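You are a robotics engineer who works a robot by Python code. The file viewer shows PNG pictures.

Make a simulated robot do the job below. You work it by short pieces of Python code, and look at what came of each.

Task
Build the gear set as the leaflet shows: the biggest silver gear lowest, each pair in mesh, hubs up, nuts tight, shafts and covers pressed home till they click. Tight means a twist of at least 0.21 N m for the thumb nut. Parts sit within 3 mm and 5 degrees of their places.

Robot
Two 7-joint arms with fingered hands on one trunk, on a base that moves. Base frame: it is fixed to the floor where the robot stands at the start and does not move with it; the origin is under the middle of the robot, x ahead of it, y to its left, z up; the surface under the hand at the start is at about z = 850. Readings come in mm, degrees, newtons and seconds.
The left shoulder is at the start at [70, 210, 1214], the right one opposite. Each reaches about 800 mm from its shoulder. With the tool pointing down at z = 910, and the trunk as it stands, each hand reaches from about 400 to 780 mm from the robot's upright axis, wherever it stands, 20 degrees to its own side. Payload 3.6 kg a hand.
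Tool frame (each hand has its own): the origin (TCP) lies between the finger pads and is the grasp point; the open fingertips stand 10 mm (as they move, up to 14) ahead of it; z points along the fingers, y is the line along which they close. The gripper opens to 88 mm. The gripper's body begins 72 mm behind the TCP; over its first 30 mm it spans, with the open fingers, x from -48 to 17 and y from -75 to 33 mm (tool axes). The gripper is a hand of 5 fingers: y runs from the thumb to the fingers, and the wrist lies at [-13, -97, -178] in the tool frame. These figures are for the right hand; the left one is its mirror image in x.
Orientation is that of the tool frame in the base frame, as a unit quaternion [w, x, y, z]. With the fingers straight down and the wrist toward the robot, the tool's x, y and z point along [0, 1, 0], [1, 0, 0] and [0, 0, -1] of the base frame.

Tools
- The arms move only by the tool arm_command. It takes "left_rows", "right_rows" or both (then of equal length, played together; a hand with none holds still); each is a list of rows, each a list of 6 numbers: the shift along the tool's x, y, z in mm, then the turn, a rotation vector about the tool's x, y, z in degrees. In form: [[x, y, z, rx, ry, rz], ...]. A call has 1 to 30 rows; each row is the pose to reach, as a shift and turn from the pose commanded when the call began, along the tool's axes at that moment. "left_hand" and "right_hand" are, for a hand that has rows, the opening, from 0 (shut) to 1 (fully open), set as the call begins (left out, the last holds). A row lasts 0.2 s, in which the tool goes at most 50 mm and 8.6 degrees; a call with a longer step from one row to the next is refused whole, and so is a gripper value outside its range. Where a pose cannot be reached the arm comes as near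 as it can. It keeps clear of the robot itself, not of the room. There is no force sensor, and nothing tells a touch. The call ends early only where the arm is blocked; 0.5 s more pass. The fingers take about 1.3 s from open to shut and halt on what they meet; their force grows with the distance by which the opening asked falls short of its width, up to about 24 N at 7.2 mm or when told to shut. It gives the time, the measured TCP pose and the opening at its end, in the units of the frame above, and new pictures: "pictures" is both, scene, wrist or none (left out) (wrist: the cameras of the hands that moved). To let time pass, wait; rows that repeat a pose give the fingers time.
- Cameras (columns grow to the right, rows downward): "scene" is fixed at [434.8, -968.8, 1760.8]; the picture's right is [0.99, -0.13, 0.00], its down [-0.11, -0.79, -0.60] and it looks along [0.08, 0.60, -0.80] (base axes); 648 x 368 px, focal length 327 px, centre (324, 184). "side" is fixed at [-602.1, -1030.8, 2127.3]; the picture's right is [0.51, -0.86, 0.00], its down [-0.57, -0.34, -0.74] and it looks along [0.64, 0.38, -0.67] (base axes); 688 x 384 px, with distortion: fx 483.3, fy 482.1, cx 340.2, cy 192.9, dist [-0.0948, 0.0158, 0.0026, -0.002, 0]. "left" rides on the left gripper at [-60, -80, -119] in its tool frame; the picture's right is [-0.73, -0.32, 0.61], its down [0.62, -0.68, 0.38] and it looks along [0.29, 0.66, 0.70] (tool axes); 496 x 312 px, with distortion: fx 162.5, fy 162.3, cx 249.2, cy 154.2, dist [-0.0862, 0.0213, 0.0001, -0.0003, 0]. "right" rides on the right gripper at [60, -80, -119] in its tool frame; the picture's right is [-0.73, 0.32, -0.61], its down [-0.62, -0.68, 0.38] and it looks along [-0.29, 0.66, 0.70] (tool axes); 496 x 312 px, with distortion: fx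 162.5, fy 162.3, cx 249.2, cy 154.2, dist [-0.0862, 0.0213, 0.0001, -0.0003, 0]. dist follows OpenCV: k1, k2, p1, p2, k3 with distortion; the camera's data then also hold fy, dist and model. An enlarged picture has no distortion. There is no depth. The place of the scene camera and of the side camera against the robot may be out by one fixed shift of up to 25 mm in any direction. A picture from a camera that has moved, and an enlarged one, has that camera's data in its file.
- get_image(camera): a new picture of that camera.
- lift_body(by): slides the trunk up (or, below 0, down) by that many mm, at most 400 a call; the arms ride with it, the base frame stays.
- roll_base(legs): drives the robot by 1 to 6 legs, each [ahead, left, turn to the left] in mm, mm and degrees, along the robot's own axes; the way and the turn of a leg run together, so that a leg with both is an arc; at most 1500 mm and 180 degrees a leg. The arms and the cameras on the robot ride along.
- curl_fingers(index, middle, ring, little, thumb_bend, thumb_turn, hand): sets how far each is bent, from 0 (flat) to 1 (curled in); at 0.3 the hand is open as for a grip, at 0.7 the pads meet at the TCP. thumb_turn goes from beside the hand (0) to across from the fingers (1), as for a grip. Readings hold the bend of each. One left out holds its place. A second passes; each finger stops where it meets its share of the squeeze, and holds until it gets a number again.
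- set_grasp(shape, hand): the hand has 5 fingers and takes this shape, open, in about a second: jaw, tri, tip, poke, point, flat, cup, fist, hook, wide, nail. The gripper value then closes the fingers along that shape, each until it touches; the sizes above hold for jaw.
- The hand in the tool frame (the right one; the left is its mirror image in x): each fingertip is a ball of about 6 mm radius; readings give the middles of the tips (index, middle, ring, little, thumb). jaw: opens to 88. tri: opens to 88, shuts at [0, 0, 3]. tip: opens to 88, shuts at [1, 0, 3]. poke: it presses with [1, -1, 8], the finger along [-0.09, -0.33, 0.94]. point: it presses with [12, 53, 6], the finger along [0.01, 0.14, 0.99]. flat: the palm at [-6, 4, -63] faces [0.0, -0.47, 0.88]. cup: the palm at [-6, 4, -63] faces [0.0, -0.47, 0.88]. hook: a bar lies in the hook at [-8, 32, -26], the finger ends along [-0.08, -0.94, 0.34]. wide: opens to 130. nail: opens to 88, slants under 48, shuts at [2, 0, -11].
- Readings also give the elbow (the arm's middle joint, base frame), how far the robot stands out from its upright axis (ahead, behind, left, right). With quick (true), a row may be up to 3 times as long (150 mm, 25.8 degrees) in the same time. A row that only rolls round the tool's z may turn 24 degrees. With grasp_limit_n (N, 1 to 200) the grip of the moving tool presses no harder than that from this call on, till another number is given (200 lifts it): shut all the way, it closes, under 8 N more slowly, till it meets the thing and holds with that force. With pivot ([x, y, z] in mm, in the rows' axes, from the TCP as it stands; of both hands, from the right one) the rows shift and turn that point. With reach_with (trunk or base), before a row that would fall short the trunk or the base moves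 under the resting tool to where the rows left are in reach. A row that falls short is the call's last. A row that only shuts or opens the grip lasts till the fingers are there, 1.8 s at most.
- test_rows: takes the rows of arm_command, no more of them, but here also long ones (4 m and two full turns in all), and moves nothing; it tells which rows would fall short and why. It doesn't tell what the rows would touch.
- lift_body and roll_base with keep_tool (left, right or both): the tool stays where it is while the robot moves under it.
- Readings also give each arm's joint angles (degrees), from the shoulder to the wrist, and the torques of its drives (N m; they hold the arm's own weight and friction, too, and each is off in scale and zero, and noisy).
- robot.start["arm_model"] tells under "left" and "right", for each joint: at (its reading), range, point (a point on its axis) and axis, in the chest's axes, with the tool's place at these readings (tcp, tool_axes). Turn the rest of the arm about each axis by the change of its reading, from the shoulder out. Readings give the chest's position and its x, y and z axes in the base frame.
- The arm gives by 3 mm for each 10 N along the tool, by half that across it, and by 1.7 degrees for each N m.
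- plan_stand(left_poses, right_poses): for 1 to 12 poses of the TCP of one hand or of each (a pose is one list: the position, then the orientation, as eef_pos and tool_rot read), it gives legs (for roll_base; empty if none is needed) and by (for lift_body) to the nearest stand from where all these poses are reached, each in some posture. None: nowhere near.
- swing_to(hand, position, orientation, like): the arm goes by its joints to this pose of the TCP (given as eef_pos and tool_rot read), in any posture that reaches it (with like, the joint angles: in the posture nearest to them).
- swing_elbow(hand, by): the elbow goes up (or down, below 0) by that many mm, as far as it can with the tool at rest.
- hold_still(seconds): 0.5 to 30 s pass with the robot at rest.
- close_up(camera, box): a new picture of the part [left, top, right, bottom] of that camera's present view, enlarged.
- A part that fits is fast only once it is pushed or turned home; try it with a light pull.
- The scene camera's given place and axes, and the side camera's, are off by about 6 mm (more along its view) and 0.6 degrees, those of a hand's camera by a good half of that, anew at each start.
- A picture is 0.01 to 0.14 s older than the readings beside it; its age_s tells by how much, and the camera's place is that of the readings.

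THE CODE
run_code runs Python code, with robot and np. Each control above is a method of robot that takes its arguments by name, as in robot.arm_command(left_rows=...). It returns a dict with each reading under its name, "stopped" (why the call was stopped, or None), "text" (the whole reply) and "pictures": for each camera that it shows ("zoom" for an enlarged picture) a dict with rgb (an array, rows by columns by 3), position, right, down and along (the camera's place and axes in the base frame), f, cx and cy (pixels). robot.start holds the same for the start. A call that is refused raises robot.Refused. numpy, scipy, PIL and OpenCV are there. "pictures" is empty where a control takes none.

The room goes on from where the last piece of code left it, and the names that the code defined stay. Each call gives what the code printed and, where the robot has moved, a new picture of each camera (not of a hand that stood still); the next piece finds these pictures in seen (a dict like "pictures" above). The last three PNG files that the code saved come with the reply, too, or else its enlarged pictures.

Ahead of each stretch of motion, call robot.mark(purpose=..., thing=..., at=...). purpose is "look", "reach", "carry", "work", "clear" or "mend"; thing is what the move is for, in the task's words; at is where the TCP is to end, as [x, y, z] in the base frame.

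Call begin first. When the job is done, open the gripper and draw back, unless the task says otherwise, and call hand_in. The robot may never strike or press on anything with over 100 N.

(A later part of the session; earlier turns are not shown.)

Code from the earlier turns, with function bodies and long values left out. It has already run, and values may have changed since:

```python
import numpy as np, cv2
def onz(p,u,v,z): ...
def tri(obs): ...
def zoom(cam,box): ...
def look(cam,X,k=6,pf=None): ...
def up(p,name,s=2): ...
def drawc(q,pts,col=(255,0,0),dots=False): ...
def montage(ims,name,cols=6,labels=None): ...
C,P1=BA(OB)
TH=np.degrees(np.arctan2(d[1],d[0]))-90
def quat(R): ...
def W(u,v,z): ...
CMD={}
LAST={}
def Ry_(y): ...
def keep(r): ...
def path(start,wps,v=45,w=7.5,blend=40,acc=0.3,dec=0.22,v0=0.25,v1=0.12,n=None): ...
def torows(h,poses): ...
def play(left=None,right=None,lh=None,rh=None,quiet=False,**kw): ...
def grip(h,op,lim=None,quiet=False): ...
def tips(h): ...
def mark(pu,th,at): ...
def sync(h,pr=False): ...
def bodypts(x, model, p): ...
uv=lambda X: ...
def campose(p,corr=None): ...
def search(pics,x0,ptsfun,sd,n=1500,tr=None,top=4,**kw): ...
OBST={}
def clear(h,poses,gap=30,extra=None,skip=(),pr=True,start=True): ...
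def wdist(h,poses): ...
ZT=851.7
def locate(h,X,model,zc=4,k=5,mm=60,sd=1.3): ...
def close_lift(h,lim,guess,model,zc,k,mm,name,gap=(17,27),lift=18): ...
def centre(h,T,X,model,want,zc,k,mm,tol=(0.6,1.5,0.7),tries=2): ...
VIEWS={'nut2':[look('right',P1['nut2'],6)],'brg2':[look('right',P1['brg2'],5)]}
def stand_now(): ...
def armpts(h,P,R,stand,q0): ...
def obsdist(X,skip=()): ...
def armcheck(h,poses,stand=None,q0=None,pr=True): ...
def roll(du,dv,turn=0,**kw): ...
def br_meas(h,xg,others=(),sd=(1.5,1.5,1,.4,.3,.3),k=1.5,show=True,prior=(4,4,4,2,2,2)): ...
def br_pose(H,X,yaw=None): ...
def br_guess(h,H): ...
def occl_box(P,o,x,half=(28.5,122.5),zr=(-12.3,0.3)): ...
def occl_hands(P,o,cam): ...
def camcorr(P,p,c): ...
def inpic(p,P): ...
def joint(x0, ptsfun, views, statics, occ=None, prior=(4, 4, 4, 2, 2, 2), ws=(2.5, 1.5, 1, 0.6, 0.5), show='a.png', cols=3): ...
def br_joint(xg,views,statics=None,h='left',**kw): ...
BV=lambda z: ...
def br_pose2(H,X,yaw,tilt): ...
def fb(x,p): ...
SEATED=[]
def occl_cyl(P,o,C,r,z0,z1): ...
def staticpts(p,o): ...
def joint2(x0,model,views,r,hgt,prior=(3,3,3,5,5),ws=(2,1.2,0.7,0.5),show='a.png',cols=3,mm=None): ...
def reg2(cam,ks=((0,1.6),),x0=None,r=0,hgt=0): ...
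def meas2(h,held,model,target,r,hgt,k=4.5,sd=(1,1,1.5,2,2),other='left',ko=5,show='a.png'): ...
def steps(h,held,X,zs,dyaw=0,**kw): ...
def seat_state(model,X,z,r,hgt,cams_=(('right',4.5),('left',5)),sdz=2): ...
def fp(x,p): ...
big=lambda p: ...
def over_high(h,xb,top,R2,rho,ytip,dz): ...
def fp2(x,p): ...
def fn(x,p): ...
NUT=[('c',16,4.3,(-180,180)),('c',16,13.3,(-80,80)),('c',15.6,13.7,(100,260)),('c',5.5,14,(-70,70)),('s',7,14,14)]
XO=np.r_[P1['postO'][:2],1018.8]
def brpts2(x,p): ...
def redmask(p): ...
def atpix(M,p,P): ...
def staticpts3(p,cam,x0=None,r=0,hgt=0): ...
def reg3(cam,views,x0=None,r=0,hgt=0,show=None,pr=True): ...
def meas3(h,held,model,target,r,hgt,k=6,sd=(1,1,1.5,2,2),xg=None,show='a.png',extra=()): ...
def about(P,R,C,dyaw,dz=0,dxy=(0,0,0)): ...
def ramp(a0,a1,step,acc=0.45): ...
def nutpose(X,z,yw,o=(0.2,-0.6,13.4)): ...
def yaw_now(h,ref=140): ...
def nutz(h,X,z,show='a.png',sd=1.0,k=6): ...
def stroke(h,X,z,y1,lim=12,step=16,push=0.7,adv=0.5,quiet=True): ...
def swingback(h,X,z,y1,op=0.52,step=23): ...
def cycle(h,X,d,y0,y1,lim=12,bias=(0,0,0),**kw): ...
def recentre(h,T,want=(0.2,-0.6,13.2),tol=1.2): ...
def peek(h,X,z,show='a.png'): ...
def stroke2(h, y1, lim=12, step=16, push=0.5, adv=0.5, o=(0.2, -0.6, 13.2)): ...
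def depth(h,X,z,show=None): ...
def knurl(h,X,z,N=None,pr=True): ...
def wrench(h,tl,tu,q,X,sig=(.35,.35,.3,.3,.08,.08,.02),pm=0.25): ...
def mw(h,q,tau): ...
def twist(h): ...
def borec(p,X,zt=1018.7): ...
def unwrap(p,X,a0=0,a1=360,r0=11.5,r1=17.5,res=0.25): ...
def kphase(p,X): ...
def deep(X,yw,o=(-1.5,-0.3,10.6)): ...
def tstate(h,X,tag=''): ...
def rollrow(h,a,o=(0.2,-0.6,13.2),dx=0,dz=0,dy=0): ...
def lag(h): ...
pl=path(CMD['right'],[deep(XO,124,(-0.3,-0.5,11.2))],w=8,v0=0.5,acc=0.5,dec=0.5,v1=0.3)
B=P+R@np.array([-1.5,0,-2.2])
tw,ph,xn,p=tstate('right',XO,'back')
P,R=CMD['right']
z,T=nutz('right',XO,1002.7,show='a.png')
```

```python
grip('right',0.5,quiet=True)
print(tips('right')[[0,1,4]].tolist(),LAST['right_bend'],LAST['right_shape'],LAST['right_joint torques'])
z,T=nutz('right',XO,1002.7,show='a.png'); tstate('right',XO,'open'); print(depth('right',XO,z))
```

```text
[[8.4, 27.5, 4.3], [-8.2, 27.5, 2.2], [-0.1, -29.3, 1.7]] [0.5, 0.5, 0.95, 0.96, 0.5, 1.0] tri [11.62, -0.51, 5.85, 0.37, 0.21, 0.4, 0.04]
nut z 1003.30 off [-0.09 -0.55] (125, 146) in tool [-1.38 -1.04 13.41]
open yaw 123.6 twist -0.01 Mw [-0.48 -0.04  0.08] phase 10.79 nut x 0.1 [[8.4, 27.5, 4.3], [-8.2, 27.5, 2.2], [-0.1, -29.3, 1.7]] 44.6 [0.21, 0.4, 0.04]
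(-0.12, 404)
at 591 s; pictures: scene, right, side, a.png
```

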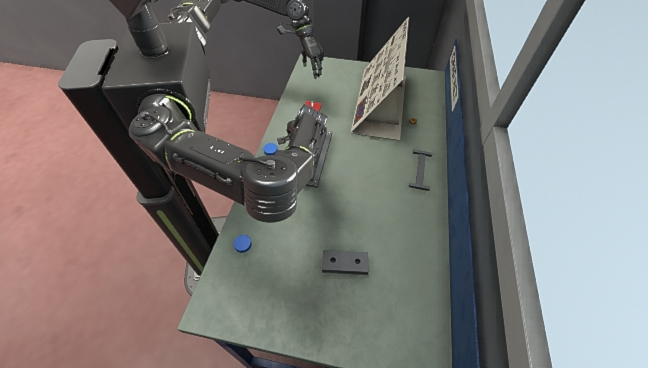

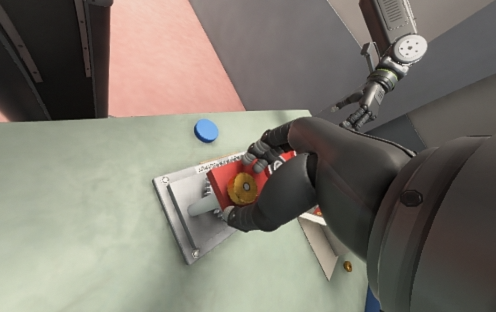

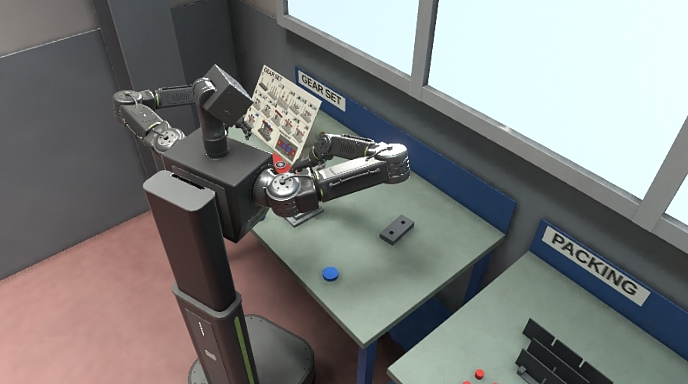

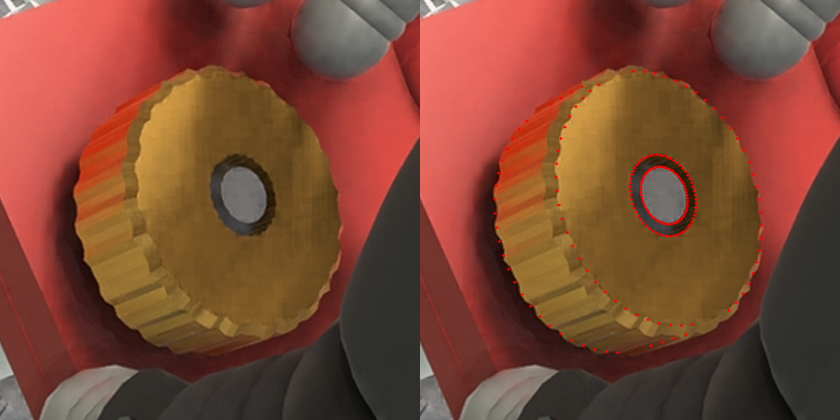

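```python
recentre('right',T,(0.6,-0.6,12.0),tol=0.5)
grip('right',0,lim=200,quiet=True); tstate('right',XO,'closed'); lag('right')
play(right=[rollrow('right',a,o=(0,-0.5,12)) for a in(10,26,36)],quiet=True); tw,ph,xn,p=tstate('right',XO,'twisted'); lag('right')
up(p,'a.png',1)
```

```text
closed yaw 123.6 twist -0.04 Mw [-0.42 -0.06  0.06] phase 10.81 nut x -0.9 [[7.9, 13.8, 4.1], [-7.6, 14.9, 3.1], [-0.8, -19.0, 1.7]] 18.6 [0.16, 0.36, 0.01]
    meas-cmd [ 0.2  0.4 -0.4] [-0.36 -0.34 -0.07]
twisted yaw 88.3 twist 0.19 Mw [-0.99 -1.07  0.93] phase 9.28 nut x -2.8 [[7.6, 12.9, 3.4], [-8.8, 15.1, 3.5], [-7.0, -18.0, 1.1]] 16.0 [-0.82, 0.17, 0.1]
    meas-cmd [ 1.7 -0.3 -0.8] [-0.53  0.   -0.73]
at 594 s; pictures: scene, right, side, a.png
```

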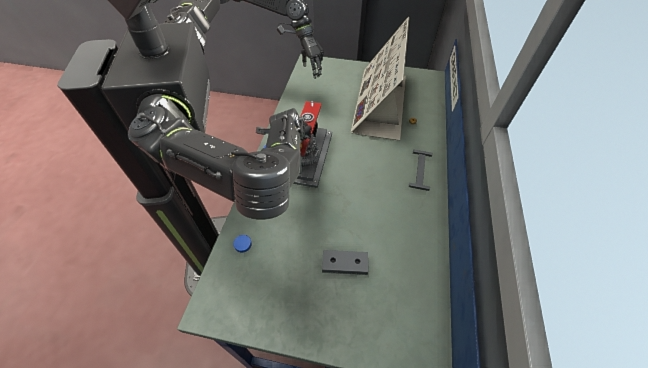

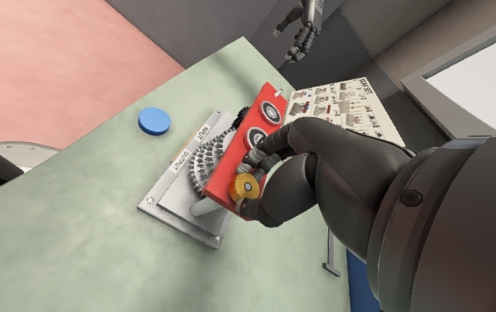

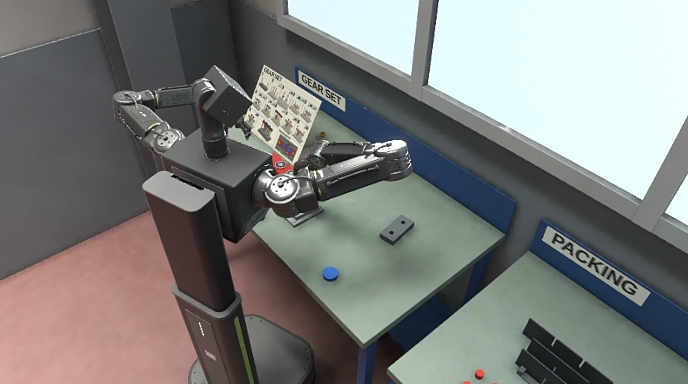

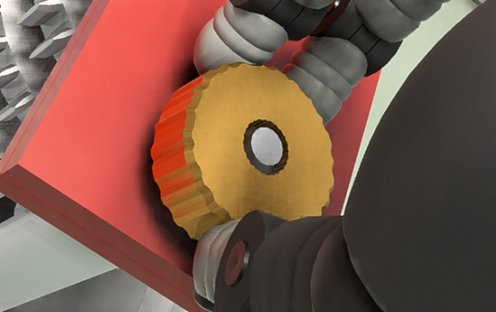

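```python
D=peek('right',XO,1002.7,show=None)
play(right=[rollrow('right',8,o=(-1.5,-0.5,12),dx=0.5)],quiet=True); tw,ph,xn,p=tstate('right',XO,'more'); lag('right')
t=tips('right'); assert t[4,1]<-8
c=CMD['right']; grip('right',0.5,quiet=True); lag('right'); print(tips('right')[[0,1,4]].tolist())
z,T=nutz('right',XO,1002.7,show='a.png'); tstate('right',XO,'open'); print(depth('right',XO,z))
```

```text
nut z 1003.62 off [-0.23 -0.48] (121, 146) in tool [-2.13 -0.92 12.03]
depth (-0.26, 854)
more yaw 79.7 twist 0.02 Mw [-0.79  2.75 -1.52] phase 8.76 nut x 2.2 [[3.7, 15.0, 4.0], [-7.5, 10.9, 2.6], [-1.3, -17.1, 2.4]] 16.8 [1.4, 2.73, 0.44]
    meas-cmd [-6.3  0.8  1.1] [-0.28 -0.08 -0.14]
    meas-cmd [0.5 0.6 0.4] [-0.31 -0.19 -0.14]
[[6.7, 28.2, 2.2], [-7.3, 27.6, 3.2], [-0.7, -28.9, 1.9]]
nut z 1003.59 off [-0.33 -0.3 ] (130, 146) in tool [-0.2  -0.78 12.23]
open yaw 79.7 twist -0.09 Mw [-0.59  0.15 -0.1 ] phase 9.81 nut x 0.3 [[6.7, 28.2, 2.2], [-7.3, 27.6, 3.2], [-0.7, -28.9, 1.9]] 44.3 [-0.17, 0.55, 0.01]
(-0.08, 1024)
at 597 s; pictures: scene, right, side, a.png
```

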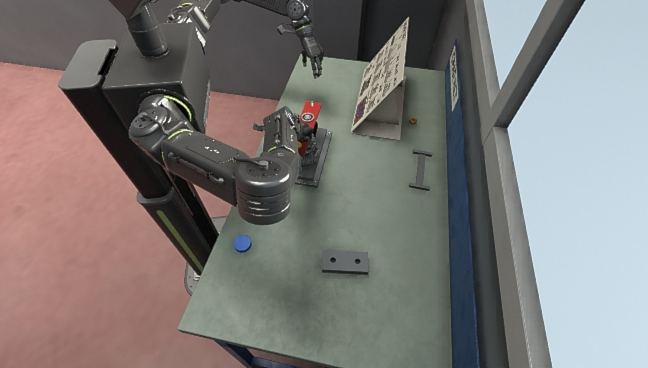

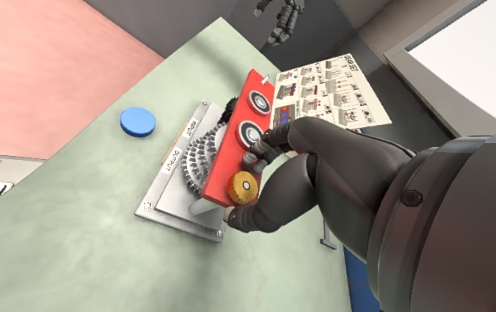

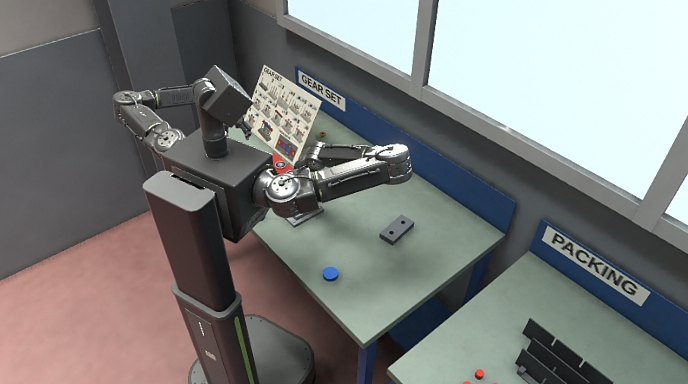

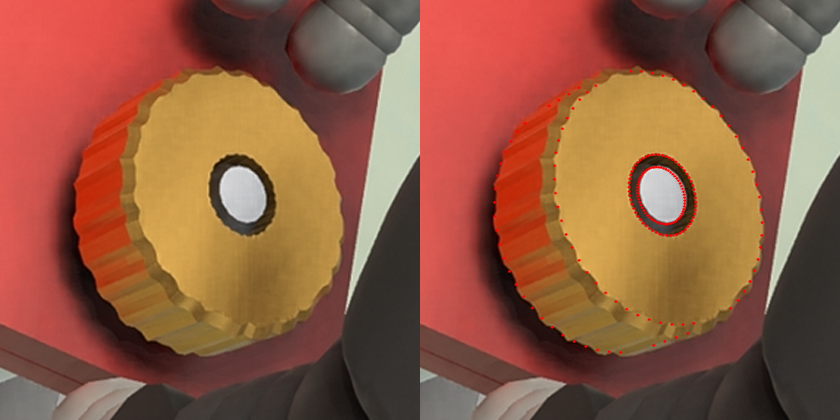

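```python
SEATED.append((P1['postO'],14.3,1007.7,1018.7,None)); OBST['nutO']=('cyl',P1['postO'],14.5,1019)
def leaf2(Y):
    a=np.array([654,852.]); b=np.array([803,1118.]); d=(b-a)/np.linalg.norm(b-a); q=np.stack([Y[...,0],Y[...,2]],-1)-a; t=np.clip(q@d,0,np.linalg.norm(b-a)); e=np.linalg.norm(q-t[...,None]*d,axis=-1)-4
    return np.hypot(np.maximum(e,0),np.maximum(np.maximum(170-Y[...,1],Y[...,1]-594),0))
def gusset(Y):
    e=np.stack([Y[...,0]-(843-40*np.clip((Y[...,2]-853)/250,0,1)),690-Y[...,0],Y[...,2]-1105,254-Y[...,1],Y[...,1]-520],-1); return np.linalg.norm(np.maximum(e,0),axis=-1)+np.minimum(e.max(-1),0)
OBST['leaf']=('fn',leaf2); OBST['gusset']=('fn',gusset); OBST['leafbase']=('box',[654,170,850],[851,594,857]); OBST['frame']=('box',[888,-62,850],[970,122,864])
# second nut from the stored views
ps_=VIEWS['nut2'][1:]+[look('scene',P1['nut2'],6)]
for p in ps_:
    x,q=search([p],np.r_[P1['nut2'][:2],ZT],lambda x,p:bodypts(np.r_[x,0,0],NUT,p),[2,2,.01],n=300,prior=[5,5,.01]); print(uv(x),q)
XN2=np.r_[P1['nut2'][:2],ZT]
def stand_at(u,v,th): b=W(u,v,0); return (b[0],b[1],th+TH,stand_now()[3])
print(TH,stand_now(),uv(np.r_[stand_now()[:2],0]))
q0=np.array([85,25,-115,70,80,-30,20.])
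for st in[(300,-38,38),(302,-81,45),(290,-20,38),(305,0,32)]:
    for yw in(80,90,100):
        ps=[(W(865,60,1055),Ry_(yw)),(W(888,180,990),Ry_(yw)),(W(891,260,915),Ry_(yw)),(XN2+[0,0,13],Ry_(yw))]; print(st,yw,end=' '); armcheck('right',ps,stand_at(*st),q0)
for yw in(80,90,100):
    ps=[(W(865,60,1055),Ry_(yw)),(W(888,180,990),Ry_(yw)),(W(891,260,915),Ry_(yw)),(XN2+[0,0,13],Ry_(yw))]; clear('right',ps,42,start=False,skip=('table',))
r=robot.plan_stand(right_poses=[list(XN2+[0,0,13])+list(quat(Ry_(92)))]); print(r['text'][:300])
up(look('side',np.array([130,-250,1150.]),3),'a.png',1)
```

```text
[890.83 273.32 851.7 ] (116, 146)
[890.48 277.14 851.71] (131, 146)
[891.21 276.73 851.69] (93, 146)
-19.48959175457395 (96.2, -203.3, -0.2, 1247.4) [ 158.52 -159.56    0.  ]
(300, -38, 38) 80 right ik err 0.0 margin 33 arm clear (29, 'leaf', 2) q [ 66.  22. -83.  50.  87. -38. -21.] elbow [ 751.  -65. 1131.] reach 567
(300, -38, 38) 90 right ik err 0.0 margin 30 arm clear (37, 'leaf', 3) q [ 65.  19. -78.  42.  97. -44. -43.] elbow [ 743.  -50. 1128.] reach 579
(300, -38, 38) 100 right ik err 0.0 margin 26 arm clear (34, 'leaf', 3) q [ 66.  13. -73.  29. 103. -53. -63.] elbow [ 731.  -22. 1130.] reach 594
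(302, -81, 45) 80 right ik err 0.0 margin 33 arm clear (30, 'leaf', 2) q [ 66.  26. -83.  49.  87. -37. -18.] elbow [ 761.  -70. 1134.] reach 568
(302, -81, 45) 90 right ik err 0.0 margin 31 arm clear (40, 'leaf', 3) q [ 65.  23. -78.  41.  97. -43. -40.] elbow [ 754.  -56. 1130.] reach 580
(302, -81, 45) 100 right ik err 0.0 margin 26 arm clear (38, 'leaf', 3) q [ 65.  17. -72.  28. 103. -51. -61.] elbow [ 739.  -29. 1132.] reach 594
(290, -20, 38) 80 right ik err 0.0 margin 32 arm clear (28, 'leaf', 2) q [ 66.  25. -83.  52.  89. -38. -23.] elbow [ 746.  -62. 1132.] reach 563
(290, -20, 38) 90 right ik err 0.0 margin 29 arm clear (36, 'leaf', 3) q [ 65.  22. -78.  44.  98. -45. -44.] elbow [ 739.  -47. 1128.] reach 576
(290, -20, 38) 100 right ik err 0.0 margin 24 arm clear (33, 'leaf', 3) q [ 65.  17. -73.  32. 104. -53. -63.] elbow [ 729.  -21. 1129.] reach 591
(305, 0, 32) 80 right ik err 0.0 margin 33 arm clear (28, 'leaf', 2) q [ 66.  20. -84.  53.  87. -39. -22.] elbow [ 747.  -63. 1129.] reach 561
(305, 0, 32) 90 right ik err 0.0 margin 29 arm clear (36, 'leaf', 3) q [ 65.  17. -80.  45.  96. -45. -43.] elbow [ 741.  -49. 1126.] reach 575
(305, 0, 32) 100 right ik err 0.0 margin 24 arm clear (35, 'leaf', 3) q [ 65.  12. -75.  34. 102. -53. -62.] elbow [ 732.  -24. 1128.] reach 589
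clear: [('leaf', (13.5, 1, [63, -86, -126])), ('leafbase', (29.6, 2, [0, -28, 2])), ('gusset', (31.5, 2, [63, -86, -126])), ('wall', (78.4, 2, [-13, -97, -178])), ('frame', (105.6, 1, [0, -28, 2]))]
clear: [('leafbase', (27.4, 2, [7, 28, 3])), ('leaf', (28.3, 1, [63, -86, -126])), ('gusset', (36.4, 2, [7, 28, 3])), ('wall', (61.4, 2, [-13, -97, -178])), ('frame', (105.3, 1, [0, -28, 2]))]
clear: [('leafbase', (22.7, 2, [7, 28, 3])), ('gusset', (30.9, 2, [8, 39, -25])), ('wall', (44.7, 2, [-13, -97, -178])), ('leaf', (44.8, 1, [63, -86, -126])), ('frame', (105.5, 1, [0, -28, 2]))]
legs: [[300.0, 375.0, 0.0]]
by: -100.0
at 597 s; pictures: scene, side, a.png
```

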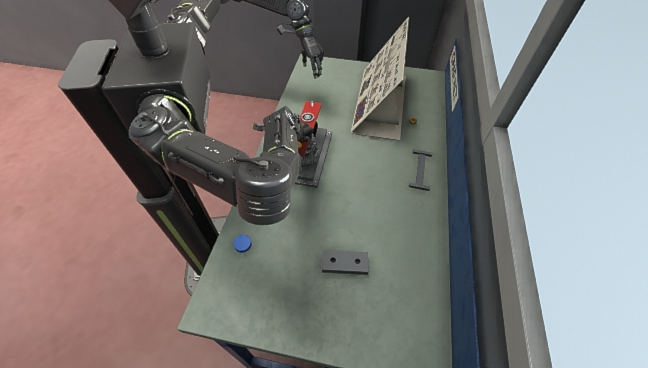

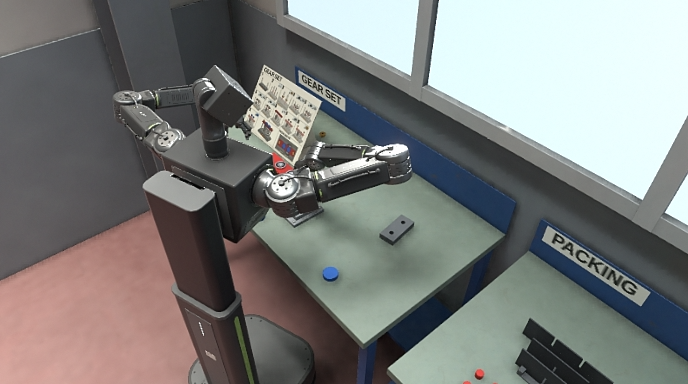

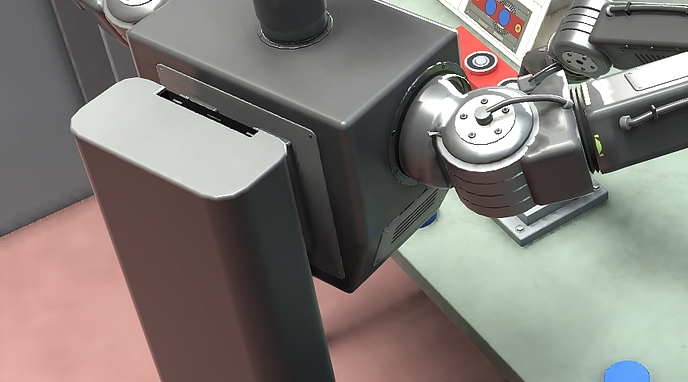

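```python
p=look('side',np.array([130,-250,1150.]),3); o,_=campose(p); ch=np.array(LAST['chest position'])
def ony(p,u_,v_,y):
    a=onz(p,u_,v_,1000); d=a-o; return o+d*((y-o[1])/d[1])
for n,q,y in[('chest rear top',(347,127),-135),('chest rear bottom',(355,292),-135),('chest front top',(455,30),-135),('chest bottom edge',(425,222),-135),('column front edge top',(287,150),-85),('column front low',(330,378),-85)]:
    print(n,(ony(p,*q,ch[1]+y)-[ch[0],ch[1],0]).round())
p2=zoom('side',[180,200,380,384]); o,_=campose(p2); up(p2,'a.png',1)
```

```text
chest rear top [ -37. -135. 1326.]
chest rear bottom [ -64. -135. 1144.]
chest front top [ 117. -135. 1330.]
chest bottom edge [  41. -135. 1145.]
column front edge top [ -64.  -85. 1297.]
column front low [-73. -85. 997.]
at 597 s; pictures: a.png
```

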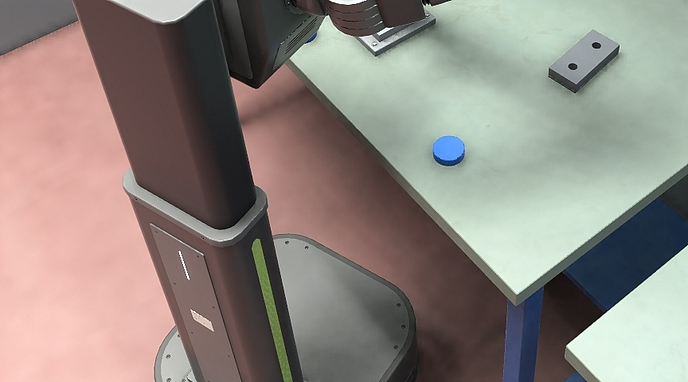

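```python
pa=zoom('scene',[100,150,240,300]); pb=zoom('side',[195,270,285,345]); montage([pa['rgb'],pb['rgb']],'a.png')
```

```text
at 597 s; pictures: a.png
```

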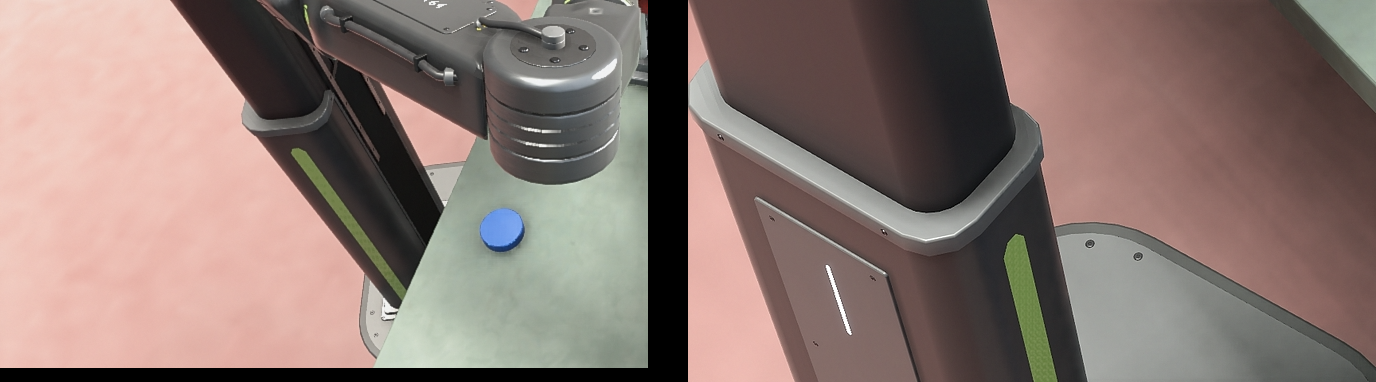

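```python
b0=np.r_[LAST['robot x, y, heading'][:2],0]
X,e=tri([(pa,297,150),(pb,1018-688,236)]); print('stripe top',(X-b0).round(),e)
for zc in(X[2]+45,X[2]+55):
    print('z',round(zc))
    print(' scene',[(onz(pa,*q,zc)-b0).round()[:2].tolist() for q in[(242,117),(255,125),(285,128),(312,124),(325,112),(333,95)]])
    print(' side',[(onz(pb,q[0]-688,q[1],zc)-b0).round()[:2].tolist() for q in[(690,92),(893,228),(935,240),(970,228),(1036,145),(1040,125),(1025,108)]])
```

```text
stripe top [-105. -111.  835.] [0.38, 0.38]
z 880
 scene [[-163.0, -81.0], [-143.0, -96.0], [-104.0, -106.0], [-70.0, -105.0], [-56.0, -87.0], [-49.0, -60.0]]
 side [[-149.0, 112.0], [-160.0, -67.0], [-153.0, -95.0], [-136.0, -107.0], [-68.0, -102.0], [-55.0, -95.0], [-50.0, -78.0]]
z 890
 scene [[-157.0, -89.0], [-137.0, -104.0], [-98.0, -114.0], [-65.0, -112.0], [-51.0, -95.0], [-45.0, -68.0]]
 side [[-154.0, 104.0], [-164.0, -73.0], [-157.0, -100.0], [-140.0, -113.0], [-73.0, -108.0], [-60.0, -100.0], [-55.0, -84.0]]
at 597 s; pictures: none, as the robot has not moved
```

```python
DC=(158,230); s=stand_now(); SC=(s[0]+W(*DC,0)[0],s[1]+W(*DC,0)[1],s[2],s[3]); print(uv(np.r_[SC[:2],0]))
YN=92; Rn=Ry_(YN); XN2=W(890.8,276.8,ZT)
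app=[(W(868,55,1055),Rn),(W(892,170,995),Rn),(W(892,262,920),Rn),(XN2+[0,0,26],Rn)]
pla=path(app[0],app[1:],v=32,blend=[40,25],dec=0.2); armcheck('right',pla+[(XN2+[0,0,13],Rn)],SC,q0); clear('right',pla,42,start=False,skip=('table',))
P,R=CMD['left']; clear('left',[(P+W(DC[0]*t,DC[1]*t,0),R) for t in(0.5,1)],70); armcheck('left',[(P+W(*DC,0),R)],SC)
P,R=CMD['right']; pre=(app[0][0]-W(*DC,0),Rn); pl=path(CMD['right'],[(P+[0,0,42],R),pre],blend=15); clear('right',pl,44); armcheck('right',pl); print(wdist('right',pl))
clear('right',[pre,app[0]],44,start=False)
```

```text
[316.52  70.44   0.  ]
right ik err 0.0 margin 24 arm clear (29, 'leaf', 12) q [ 62.   9. -73.  44.  91. -52. -51.] elbow [ 717.  -31. 1113.] reach 576
clear: [('leafbase', (30.4, 11, [7, 28, 3])), ('leaf', (31.8, 7, [63, -86, -126])), ('gusset', (37.3, 11, [7, 28, 3])), ('wall', (57.0, 5, [-13, -97, -178])), ('frame', (106.4, 6, [0, -28, 2]))]
clear: [('gusset', (6.1, 1, [38, 22, -42])), ('leaf', (59.1, 1, [8, 42, 3])), ('bridge', (135.2, 0, [-8, 46, -16])), ('postIstud', (144.5, 0, [-8, 48, -25])), ('postI', (146.7, 0, [-7, 44, -6]))]
left ik err 0.0 margin 27 arm clear (119, 'gusset', 0) q [  95.   81. -104.  107.  115.  -54.  -48.] elbow [ 286.  601. 1247.] reach 402
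clear: [('bridge', (7.1, 0, [-8, 29, 3])), ('nutO', (8.2, 0, [0, -29, 2])), ('brgO', (13.6, 0, [7, 29, 3])), ('postOstud', (18.7, 0, [0, -29, 2])), ('shO', (22.7, 0, [7, 32, -6]))]
right ik err 0.0 margin 6 arm clear (155, 'nutO', 0) q [ 84.  58. -85.  97. 110. -60. -40.] elbow [ 548. -504. 1233.] reach 439
(270, 439)
clear: [('wall', (81.0, 0, [-13, -97, -178])), ('leaf', (90.2, 0, [8, 34, -40])), ('gusset', (160.1, 0, [8, 39, -25])), ('frame', (182.5, 0, [-8, 29, 3])), ('table', (194.3, 0, [7, 29, 3]))]
at 597 s; pictures: none, as the robot has not moved
```

```python
mark('reach','second thumb nut',XN2+[0,0,13])
play(right=pl,rh=0.47)
r=roll(*DC)
print(uv(np.array(LAST['right_elbow'])),LAST['right_joint angles'])
pla=path(CMD['right'],app[1:],v=32,blend=[40,25],dec=0.2); armcheck('right',pla); clear('right',pla,42,skip=('table',))
```

```text
right t 599.4 uvz [ 710.63 -175.67 1054.5 ] yaw 92.13 tilt [ 0.25 -0.07] | meas-cmd [ 0.63 -0.67 -0.5 ] [-0.07 -0.25  0.13] gap 41.4 q [ 105   57 -113   98  122  -50  -45] 
None [324.5, -39.3, 0.0] [319.02  71.22   0.  ] [325.3, -39.6, 1246.3]
left [ 639.38  515.27 1027.97] -44.985877449036295
right [ 871.3    53.5  1054.43] 91.79786508829869
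[ 711.81 -272.21 1286.  ] [105.2, 56.9, -112.7, 98.5, 122.1, -49.7, -44.9]
right ik err 0.0 margin 25 arm clear (31, 'leaf', 12) q [ 63.  11. -75.  49.  91. -52. -47.] elbow [ 726.  -42. 1117.] reach 568
clear: [('leafbase', (30.4, 12, [7, 28, 3])), ('leaf', (31.8, 8, [63, -86, -126])), ('gusset', (37.3, 12, [7, 28, 3])), ('wall', (57.0, 6, [-13, -97, -178])), ('frame', (106.4, 7, [0, -28, 2]))]
at 602 s; pictures: scene, right, left, side
```

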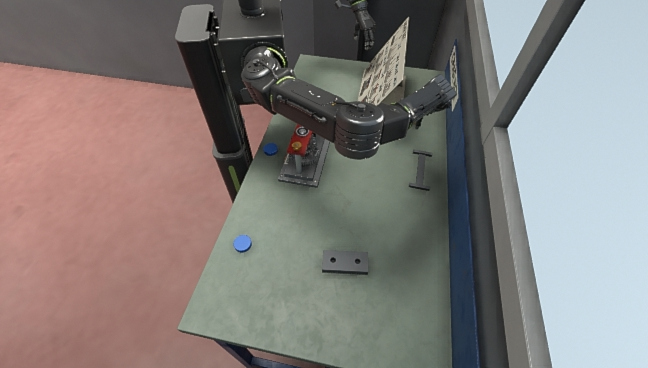

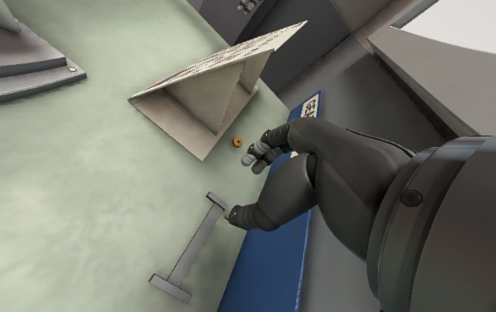

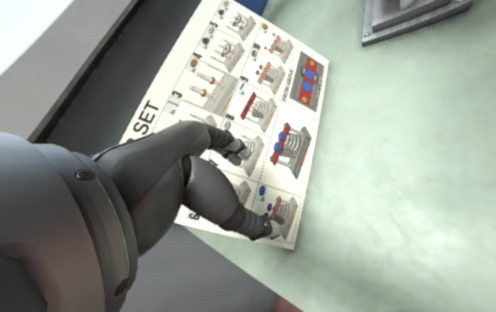

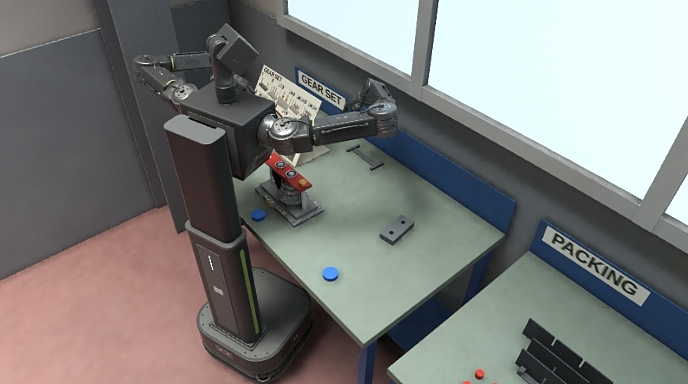

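```python
p=look('right',W(810,230,950),2.0)
L=lambda a,b,n=25: np.array([W(*(np.array(a)*(1-t)+np.array(b)*t)) for t in np.linspace(0,1,n)])
pts=np.r_[L((654,170,852),(803,170,1118)),L((803,170,1118),(803,594,1118)),L((843,257,853),(803,257,1103)),L((850,172,853),(850,400,853)),L((654,172,853),(850,172,853))]
a=drawc(dict(p,rgb=p['rgb'].copy()),pts,(0,255,0),dots=0.8)
b=look('left',W(690,440,920),2.2); montage([a,b['rgb']],'a.png')
r=robot.test_rows(right_rows=torows('right',pla+[(XN2+[0,0,13],Rn)])); print(r['text'][:200])
```

```text
every row is in reach
right fingertips at the last pose, as now bent (base frame): [[934.0, -8.0, 862.0], [947.0, -12.0, 862.0], [950.0, -48.0, 912.0], [959.0, -51.0, 917.0], [924.0, -61.0, 863.0]]
at 602 s; pictures: scene, side, a.png
```

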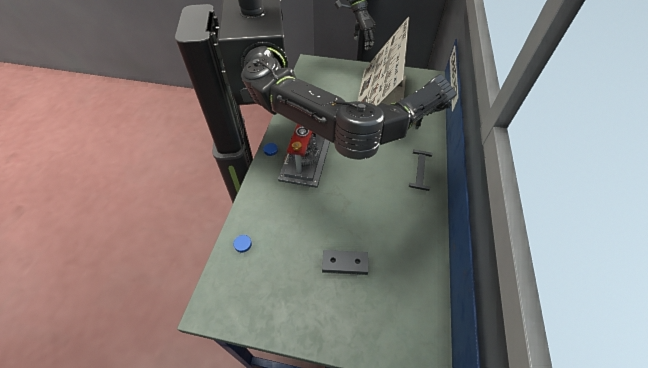

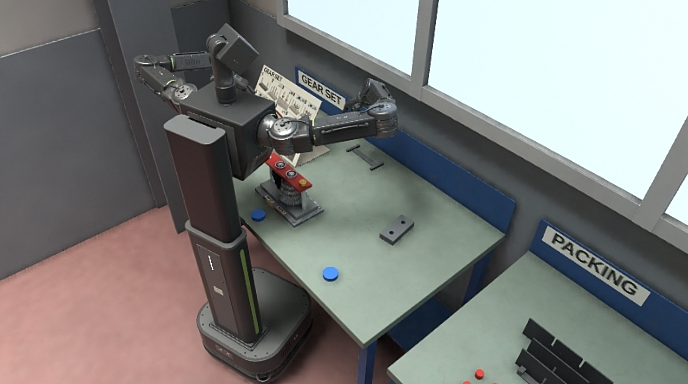

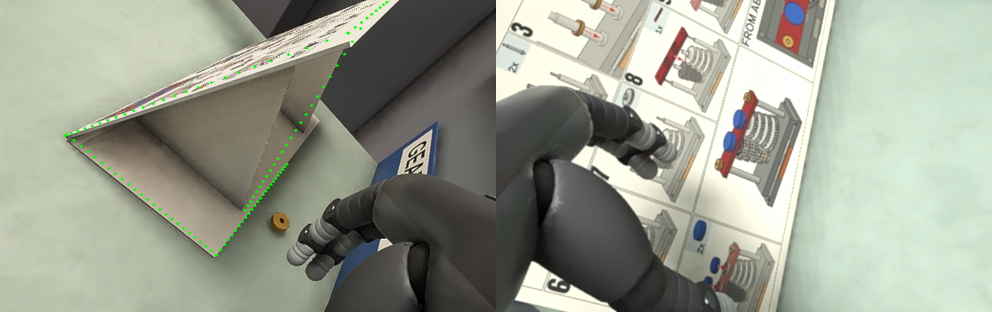

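```python
pla=path(CMD['right'],[(W(893,140,960),Rn),(W(893,250,905),Rn),(XN2+[0,0,27],Rn)],v=32,blend=[50,25],dec=0.2); armcheck('right',pla); o=clear('right',pla,42,skip=('table',))
assert min(v[0] for v in o.values())>20
play(right=pla); sync('right',1); print(uv(np.array(LAST['right_elbow'])))
T=locate('right',XN2,NUT,zc=10,k=6,mm=50,sd=2)
```

```text
right ik err 0.0 margin 26 arm clear (31, 'leaf', 12) q [ 63.  12. -74.  50.  91. -52. -47.] elbow [ 727.  -42. 1117.] reach 567
clear: [('leafbase', (30.9, 12, [7, 28, 3])), ('gusset', (37.5, 12, [7, 28, 3])), ('leaf', (45.6, 9, [63, -86, -126])), ('wall', (56.0, 6, [-13, -97, -178])), ('frame', (73.7, 6, [0, -28, 2]))]
right t 605.2 uvz [891.42 277.41 878.7 ] yaw 92.00 tilt [ 0.06 -0.34] | meas-cmd [0.62 0.61 0.  ] [-0.34 -0.06 -0.  ] gap 41.4 q [  78   11 -108   50  124  -38  -52] 
  read-cam [ 0.63 -0.85  0.52] [-0.11 -0.15  0.23]
[ 745.51  -38.05 1174.7 ]
part d [-0.07 -0.02  0.15] (121, 146) in tool [ 0.05 -1.34 26.33]
at 605 s; pictures: scene, right, side, a.png
```

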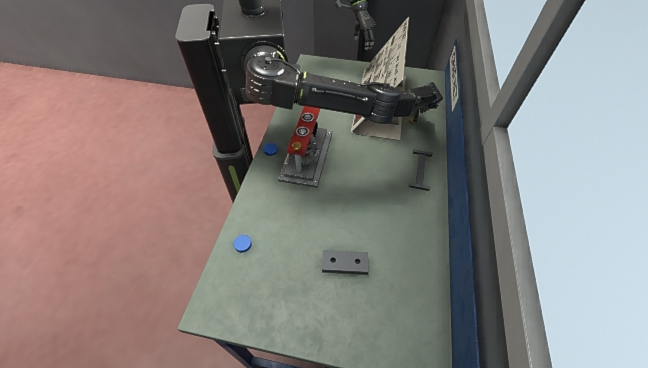

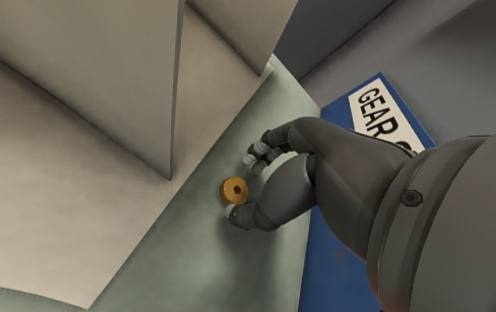

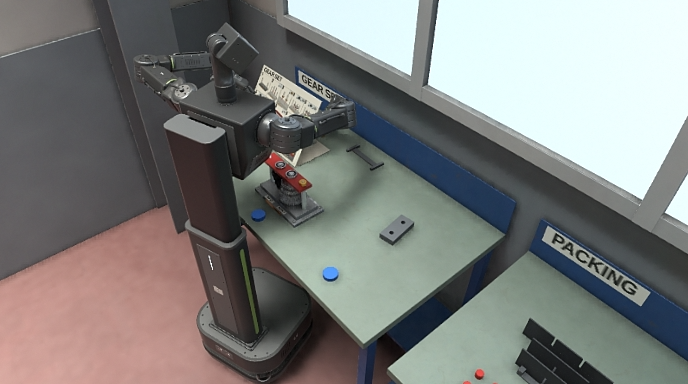

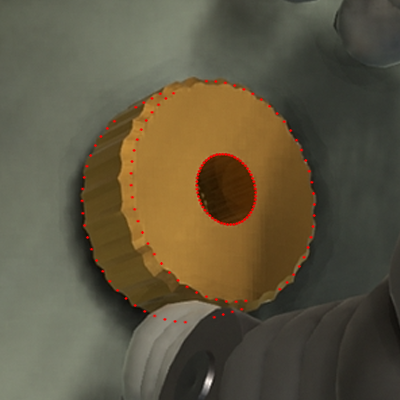

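```python
PS1=look('scene',np.r_[XO[:2],1014],6); PS1t=LAST['time']
T=centre('right',T,XN2,NUT,(-0.2,-0.6,13.0),10,6,50,tol=(1.0,1.6,1.0),tries=2)
assert abs(T[0]+0.2)<1.3 and abs(T[2]-13)<1.3
HELD=close_lift('right',9,[0,-0.7,13.3],NUT,10,6,50,'second thumb nut',gap=(16,27))
```

```text
part d [ 0.25 -0.27  1.53] (126, 146) in tool [ 0.31 -1.22 11.69]
part d [-0.28 -0.33  0.85] (127, 146) in tool [-0.12 -1.18 13.51]
closed 22.6 [[7.1, 16.6, 2.8], [-7.4, 17.9, 2.8], [0.2, -17.5, 2.2]]
right t 611.2 uvz [889.36 276.36 884.2 ] yaw 91.88 tilt [ 0.06 -0.34] | meas-cmd [-1.   -1.36  0.15] [-0.06 -0.01  0.09] gap 22.1 q [  78   12 -108   52  123  -38  -50] 
  read-cam [ 0.01 -0.74 -0.24] [-0.05  0.    0.04]
held [-1.4   0.34 13.79] [-1.02  0.52] (113, 146) at [890.75 277.41 870.65] tilt [0.95 0.85]
[[7.1, 16.6, 2.8], [-7.7, 17.7, 2.9], [0.2, -17.5, 2.2]] tip radii [18.35 18.31 18.03]
at 611 s; pictures: scene, right, side, a.png
```

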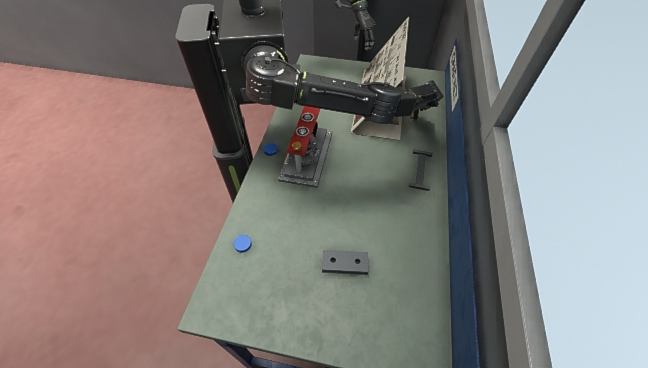

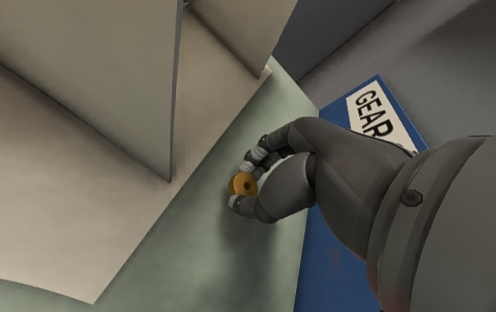

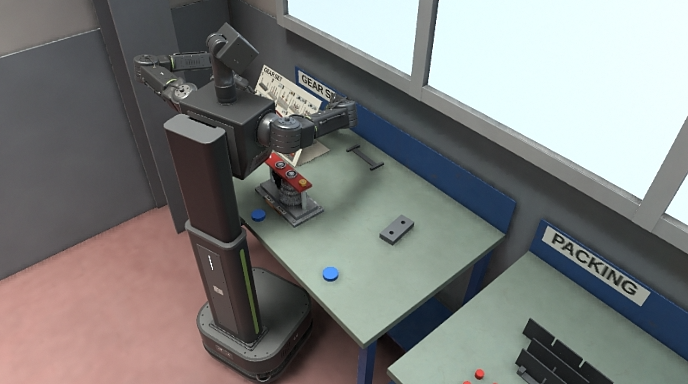

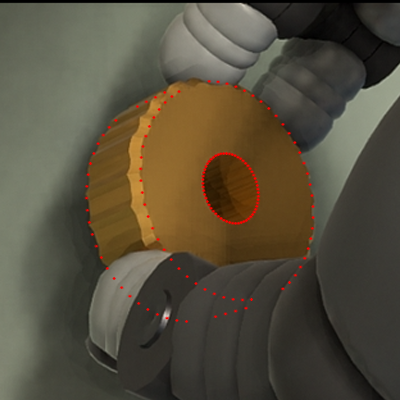

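```python
import inspect
import re,glob
src={}
for i in range(1,19):
    try: src[i]=open(f'/workdir/runs/start0/lib{i}.py').read()
    except Exception as e: print(i,e)
def show(name):
    for i in sorted(src,reverse=True):
        m=list(re.finditer(r'^def '+name+r'\(.*?(?=^\S|\Z)',src[i],flags=re.S|re.M))
        if m: print('#lib',i); print(m[-1].group(0)); return
    print('no',name)
for n in ['path','play','go','grip','clear','armcheck','meas3','nutz','depth','swingback','stroke','nutpose','ramp','yaw_now','mark','settle']: show(n)
```

```text
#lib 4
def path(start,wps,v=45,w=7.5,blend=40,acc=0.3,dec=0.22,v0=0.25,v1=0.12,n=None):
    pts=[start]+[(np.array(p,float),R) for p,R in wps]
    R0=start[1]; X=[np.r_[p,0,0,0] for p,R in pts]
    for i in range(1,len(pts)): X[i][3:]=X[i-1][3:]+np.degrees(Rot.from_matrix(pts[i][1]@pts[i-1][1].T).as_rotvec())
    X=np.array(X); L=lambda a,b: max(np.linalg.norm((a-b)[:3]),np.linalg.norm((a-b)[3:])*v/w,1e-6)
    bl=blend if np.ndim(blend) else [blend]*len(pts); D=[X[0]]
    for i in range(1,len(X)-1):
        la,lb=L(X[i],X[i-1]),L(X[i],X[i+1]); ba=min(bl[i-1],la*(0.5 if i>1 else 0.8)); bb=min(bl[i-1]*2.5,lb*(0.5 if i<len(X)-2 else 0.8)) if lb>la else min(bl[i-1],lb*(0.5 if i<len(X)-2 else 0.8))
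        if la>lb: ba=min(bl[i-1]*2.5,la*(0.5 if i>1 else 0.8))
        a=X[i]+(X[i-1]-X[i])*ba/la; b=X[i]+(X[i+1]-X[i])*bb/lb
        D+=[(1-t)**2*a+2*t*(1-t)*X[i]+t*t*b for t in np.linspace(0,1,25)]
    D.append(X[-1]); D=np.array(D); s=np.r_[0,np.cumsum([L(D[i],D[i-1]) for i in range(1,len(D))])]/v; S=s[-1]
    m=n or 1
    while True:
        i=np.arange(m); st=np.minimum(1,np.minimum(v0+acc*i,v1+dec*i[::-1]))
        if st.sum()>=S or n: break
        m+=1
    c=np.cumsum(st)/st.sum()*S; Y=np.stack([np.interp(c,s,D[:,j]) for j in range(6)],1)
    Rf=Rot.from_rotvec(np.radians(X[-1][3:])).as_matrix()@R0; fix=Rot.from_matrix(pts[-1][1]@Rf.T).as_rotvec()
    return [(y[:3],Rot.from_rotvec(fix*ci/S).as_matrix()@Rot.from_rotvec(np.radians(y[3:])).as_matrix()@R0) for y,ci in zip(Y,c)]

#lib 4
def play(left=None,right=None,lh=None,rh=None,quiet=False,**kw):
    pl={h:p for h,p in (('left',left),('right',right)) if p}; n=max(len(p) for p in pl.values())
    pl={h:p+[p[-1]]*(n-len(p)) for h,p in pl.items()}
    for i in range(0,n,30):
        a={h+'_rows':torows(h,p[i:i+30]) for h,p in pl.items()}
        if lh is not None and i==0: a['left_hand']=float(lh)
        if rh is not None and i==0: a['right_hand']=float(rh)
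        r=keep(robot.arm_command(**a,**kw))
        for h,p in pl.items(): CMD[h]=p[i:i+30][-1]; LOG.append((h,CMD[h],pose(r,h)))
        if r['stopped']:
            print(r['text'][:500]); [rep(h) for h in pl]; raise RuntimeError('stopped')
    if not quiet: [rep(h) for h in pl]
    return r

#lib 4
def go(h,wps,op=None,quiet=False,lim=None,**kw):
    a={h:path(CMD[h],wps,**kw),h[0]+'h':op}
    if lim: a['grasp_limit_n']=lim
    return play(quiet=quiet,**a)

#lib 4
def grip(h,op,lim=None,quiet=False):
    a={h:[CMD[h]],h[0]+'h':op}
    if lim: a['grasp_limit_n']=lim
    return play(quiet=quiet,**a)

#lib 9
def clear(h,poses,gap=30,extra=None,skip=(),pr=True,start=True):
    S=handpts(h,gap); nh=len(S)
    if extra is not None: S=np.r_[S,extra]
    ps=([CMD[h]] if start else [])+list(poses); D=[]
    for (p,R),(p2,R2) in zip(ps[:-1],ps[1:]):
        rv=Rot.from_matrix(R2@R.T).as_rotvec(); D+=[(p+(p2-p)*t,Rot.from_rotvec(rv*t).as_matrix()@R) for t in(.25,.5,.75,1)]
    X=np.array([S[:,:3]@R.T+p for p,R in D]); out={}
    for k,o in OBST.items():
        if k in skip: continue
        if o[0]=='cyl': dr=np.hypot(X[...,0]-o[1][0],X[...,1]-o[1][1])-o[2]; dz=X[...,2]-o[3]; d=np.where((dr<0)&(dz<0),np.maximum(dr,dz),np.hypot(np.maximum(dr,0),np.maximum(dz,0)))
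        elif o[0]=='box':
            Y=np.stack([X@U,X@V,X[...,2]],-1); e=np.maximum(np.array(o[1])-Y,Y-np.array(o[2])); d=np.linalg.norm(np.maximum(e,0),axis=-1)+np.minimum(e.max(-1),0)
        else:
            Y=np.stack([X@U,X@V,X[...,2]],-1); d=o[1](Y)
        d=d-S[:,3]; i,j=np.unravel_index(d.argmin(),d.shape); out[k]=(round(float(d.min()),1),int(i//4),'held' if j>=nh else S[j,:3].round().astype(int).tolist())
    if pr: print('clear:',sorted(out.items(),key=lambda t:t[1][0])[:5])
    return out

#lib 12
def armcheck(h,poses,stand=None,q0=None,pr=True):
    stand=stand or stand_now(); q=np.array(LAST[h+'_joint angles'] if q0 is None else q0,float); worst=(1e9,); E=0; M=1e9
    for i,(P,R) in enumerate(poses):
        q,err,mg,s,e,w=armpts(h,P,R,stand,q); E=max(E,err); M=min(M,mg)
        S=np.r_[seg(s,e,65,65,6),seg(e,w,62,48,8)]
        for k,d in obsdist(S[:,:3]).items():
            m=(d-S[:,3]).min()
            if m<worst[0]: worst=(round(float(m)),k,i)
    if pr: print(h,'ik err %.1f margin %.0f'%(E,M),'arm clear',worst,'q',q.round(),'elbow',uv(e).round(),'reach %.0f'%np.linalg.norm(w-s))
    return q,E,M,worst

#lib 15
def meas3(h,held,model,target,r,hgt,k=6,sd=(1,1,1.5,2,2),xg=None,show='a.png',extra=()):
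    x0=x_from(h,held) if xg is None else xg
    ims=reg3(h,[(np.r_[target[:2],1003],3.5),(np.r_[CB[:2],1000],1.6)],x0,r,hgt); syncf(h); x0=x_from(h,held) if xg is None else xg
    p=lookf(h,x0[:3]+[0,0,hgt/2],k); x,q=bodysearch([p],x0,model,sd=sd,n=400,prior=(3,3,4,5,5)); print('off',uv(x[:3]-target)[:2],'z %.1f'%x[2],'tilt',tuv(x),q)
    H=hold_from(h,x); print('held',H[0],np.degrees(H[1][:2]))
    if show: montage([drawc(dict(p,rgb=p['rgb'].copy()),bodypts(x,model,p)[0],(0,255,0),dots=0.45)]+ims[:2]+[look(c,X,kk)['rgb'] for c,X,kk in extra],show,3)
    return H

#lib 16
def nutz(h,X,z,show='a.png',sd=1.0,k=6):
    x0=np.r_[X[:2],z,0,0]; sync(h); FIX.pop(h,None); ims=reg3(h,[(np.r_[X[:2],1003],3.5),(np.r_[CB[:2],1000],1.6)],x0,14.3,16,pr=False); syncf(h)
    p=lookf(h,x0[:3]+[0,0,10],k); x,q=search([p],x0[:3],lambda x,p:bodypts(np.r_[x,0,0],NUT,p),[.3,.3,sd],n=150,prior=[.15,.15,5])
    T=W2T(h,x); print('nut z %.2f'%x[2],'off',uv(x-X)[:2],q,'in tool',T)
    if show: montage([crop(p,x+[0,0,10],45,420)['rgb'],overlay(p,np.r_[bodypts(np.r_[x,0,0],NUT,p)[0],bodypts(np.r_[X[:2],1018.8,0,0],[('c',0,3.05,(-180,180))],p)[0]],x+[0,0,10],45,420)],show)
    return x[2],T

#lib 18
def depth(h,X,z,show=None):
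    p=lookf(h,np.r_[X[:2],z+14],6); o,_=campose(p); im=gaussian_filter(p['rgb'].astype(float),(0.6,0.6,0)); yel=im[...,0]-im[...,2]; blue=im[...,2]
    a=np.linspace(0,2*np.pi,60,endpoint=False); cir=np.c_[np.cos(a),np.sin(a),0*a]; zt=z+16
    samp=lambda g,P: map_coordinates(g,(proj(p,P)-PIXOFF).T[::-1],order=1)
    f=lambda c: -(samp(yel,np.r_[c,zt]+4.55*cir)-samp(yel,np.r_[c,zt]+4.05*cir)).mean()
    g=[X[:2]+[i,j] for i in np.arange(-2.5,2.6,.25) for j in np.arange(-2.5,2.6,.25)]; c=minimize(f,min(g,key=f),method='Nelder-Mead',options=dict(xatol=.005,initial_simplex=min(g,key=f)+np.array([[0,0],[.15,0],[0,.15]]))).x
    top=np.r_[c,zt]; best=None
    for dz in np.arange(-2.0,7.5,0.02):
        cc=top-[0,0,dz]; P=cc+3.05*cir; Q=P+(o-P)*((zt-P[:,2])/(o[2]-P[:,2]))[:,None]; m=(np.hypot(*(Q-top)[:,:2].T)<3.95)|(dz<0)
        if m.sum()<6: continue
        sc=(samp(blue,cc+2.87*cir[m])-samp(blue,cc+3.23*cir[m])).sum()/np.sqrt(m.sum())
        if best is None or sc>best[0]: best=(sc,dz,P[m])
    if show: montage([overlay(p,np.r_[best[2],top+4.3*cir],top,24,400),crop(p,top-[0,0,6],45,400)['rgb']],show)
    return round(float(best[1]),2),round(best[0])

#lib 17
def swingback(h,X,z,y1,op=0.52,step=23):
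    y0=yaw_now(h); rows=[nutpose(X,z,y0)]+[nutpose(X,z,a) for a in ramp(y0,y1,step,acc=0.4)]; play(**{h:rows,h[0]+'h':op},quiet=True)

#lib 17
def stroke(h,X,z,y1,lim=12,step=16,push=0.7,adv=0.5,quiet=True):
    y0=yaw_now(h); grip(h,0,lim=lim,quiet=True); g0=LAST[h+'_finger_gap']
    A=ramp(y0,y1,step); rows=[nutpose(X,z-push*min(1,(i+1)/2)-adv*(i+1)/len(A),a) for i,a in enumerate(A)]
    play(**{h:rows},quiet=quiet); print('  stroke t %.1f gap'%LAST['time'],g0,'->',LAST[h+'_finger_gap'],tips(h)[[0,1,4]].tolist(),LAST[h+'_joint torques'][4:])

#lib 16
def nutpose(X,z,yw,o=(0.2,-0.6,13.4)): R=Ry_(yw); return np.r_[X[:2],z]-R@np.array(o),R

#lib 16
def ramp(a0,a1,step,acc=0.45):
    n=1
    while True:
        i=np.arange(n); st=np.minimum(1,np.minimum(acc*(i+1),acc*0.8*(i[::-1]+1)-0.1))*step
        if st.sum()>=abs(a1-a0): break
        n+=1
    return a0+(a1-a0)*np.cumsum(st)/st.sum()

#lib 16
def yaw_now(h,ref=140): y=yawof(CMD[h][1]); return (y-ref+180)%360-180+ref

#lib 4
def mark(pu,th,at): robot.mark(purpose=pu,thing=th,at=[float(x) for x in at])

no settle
at 611 s; pictures: none, as the robot has not moved
```

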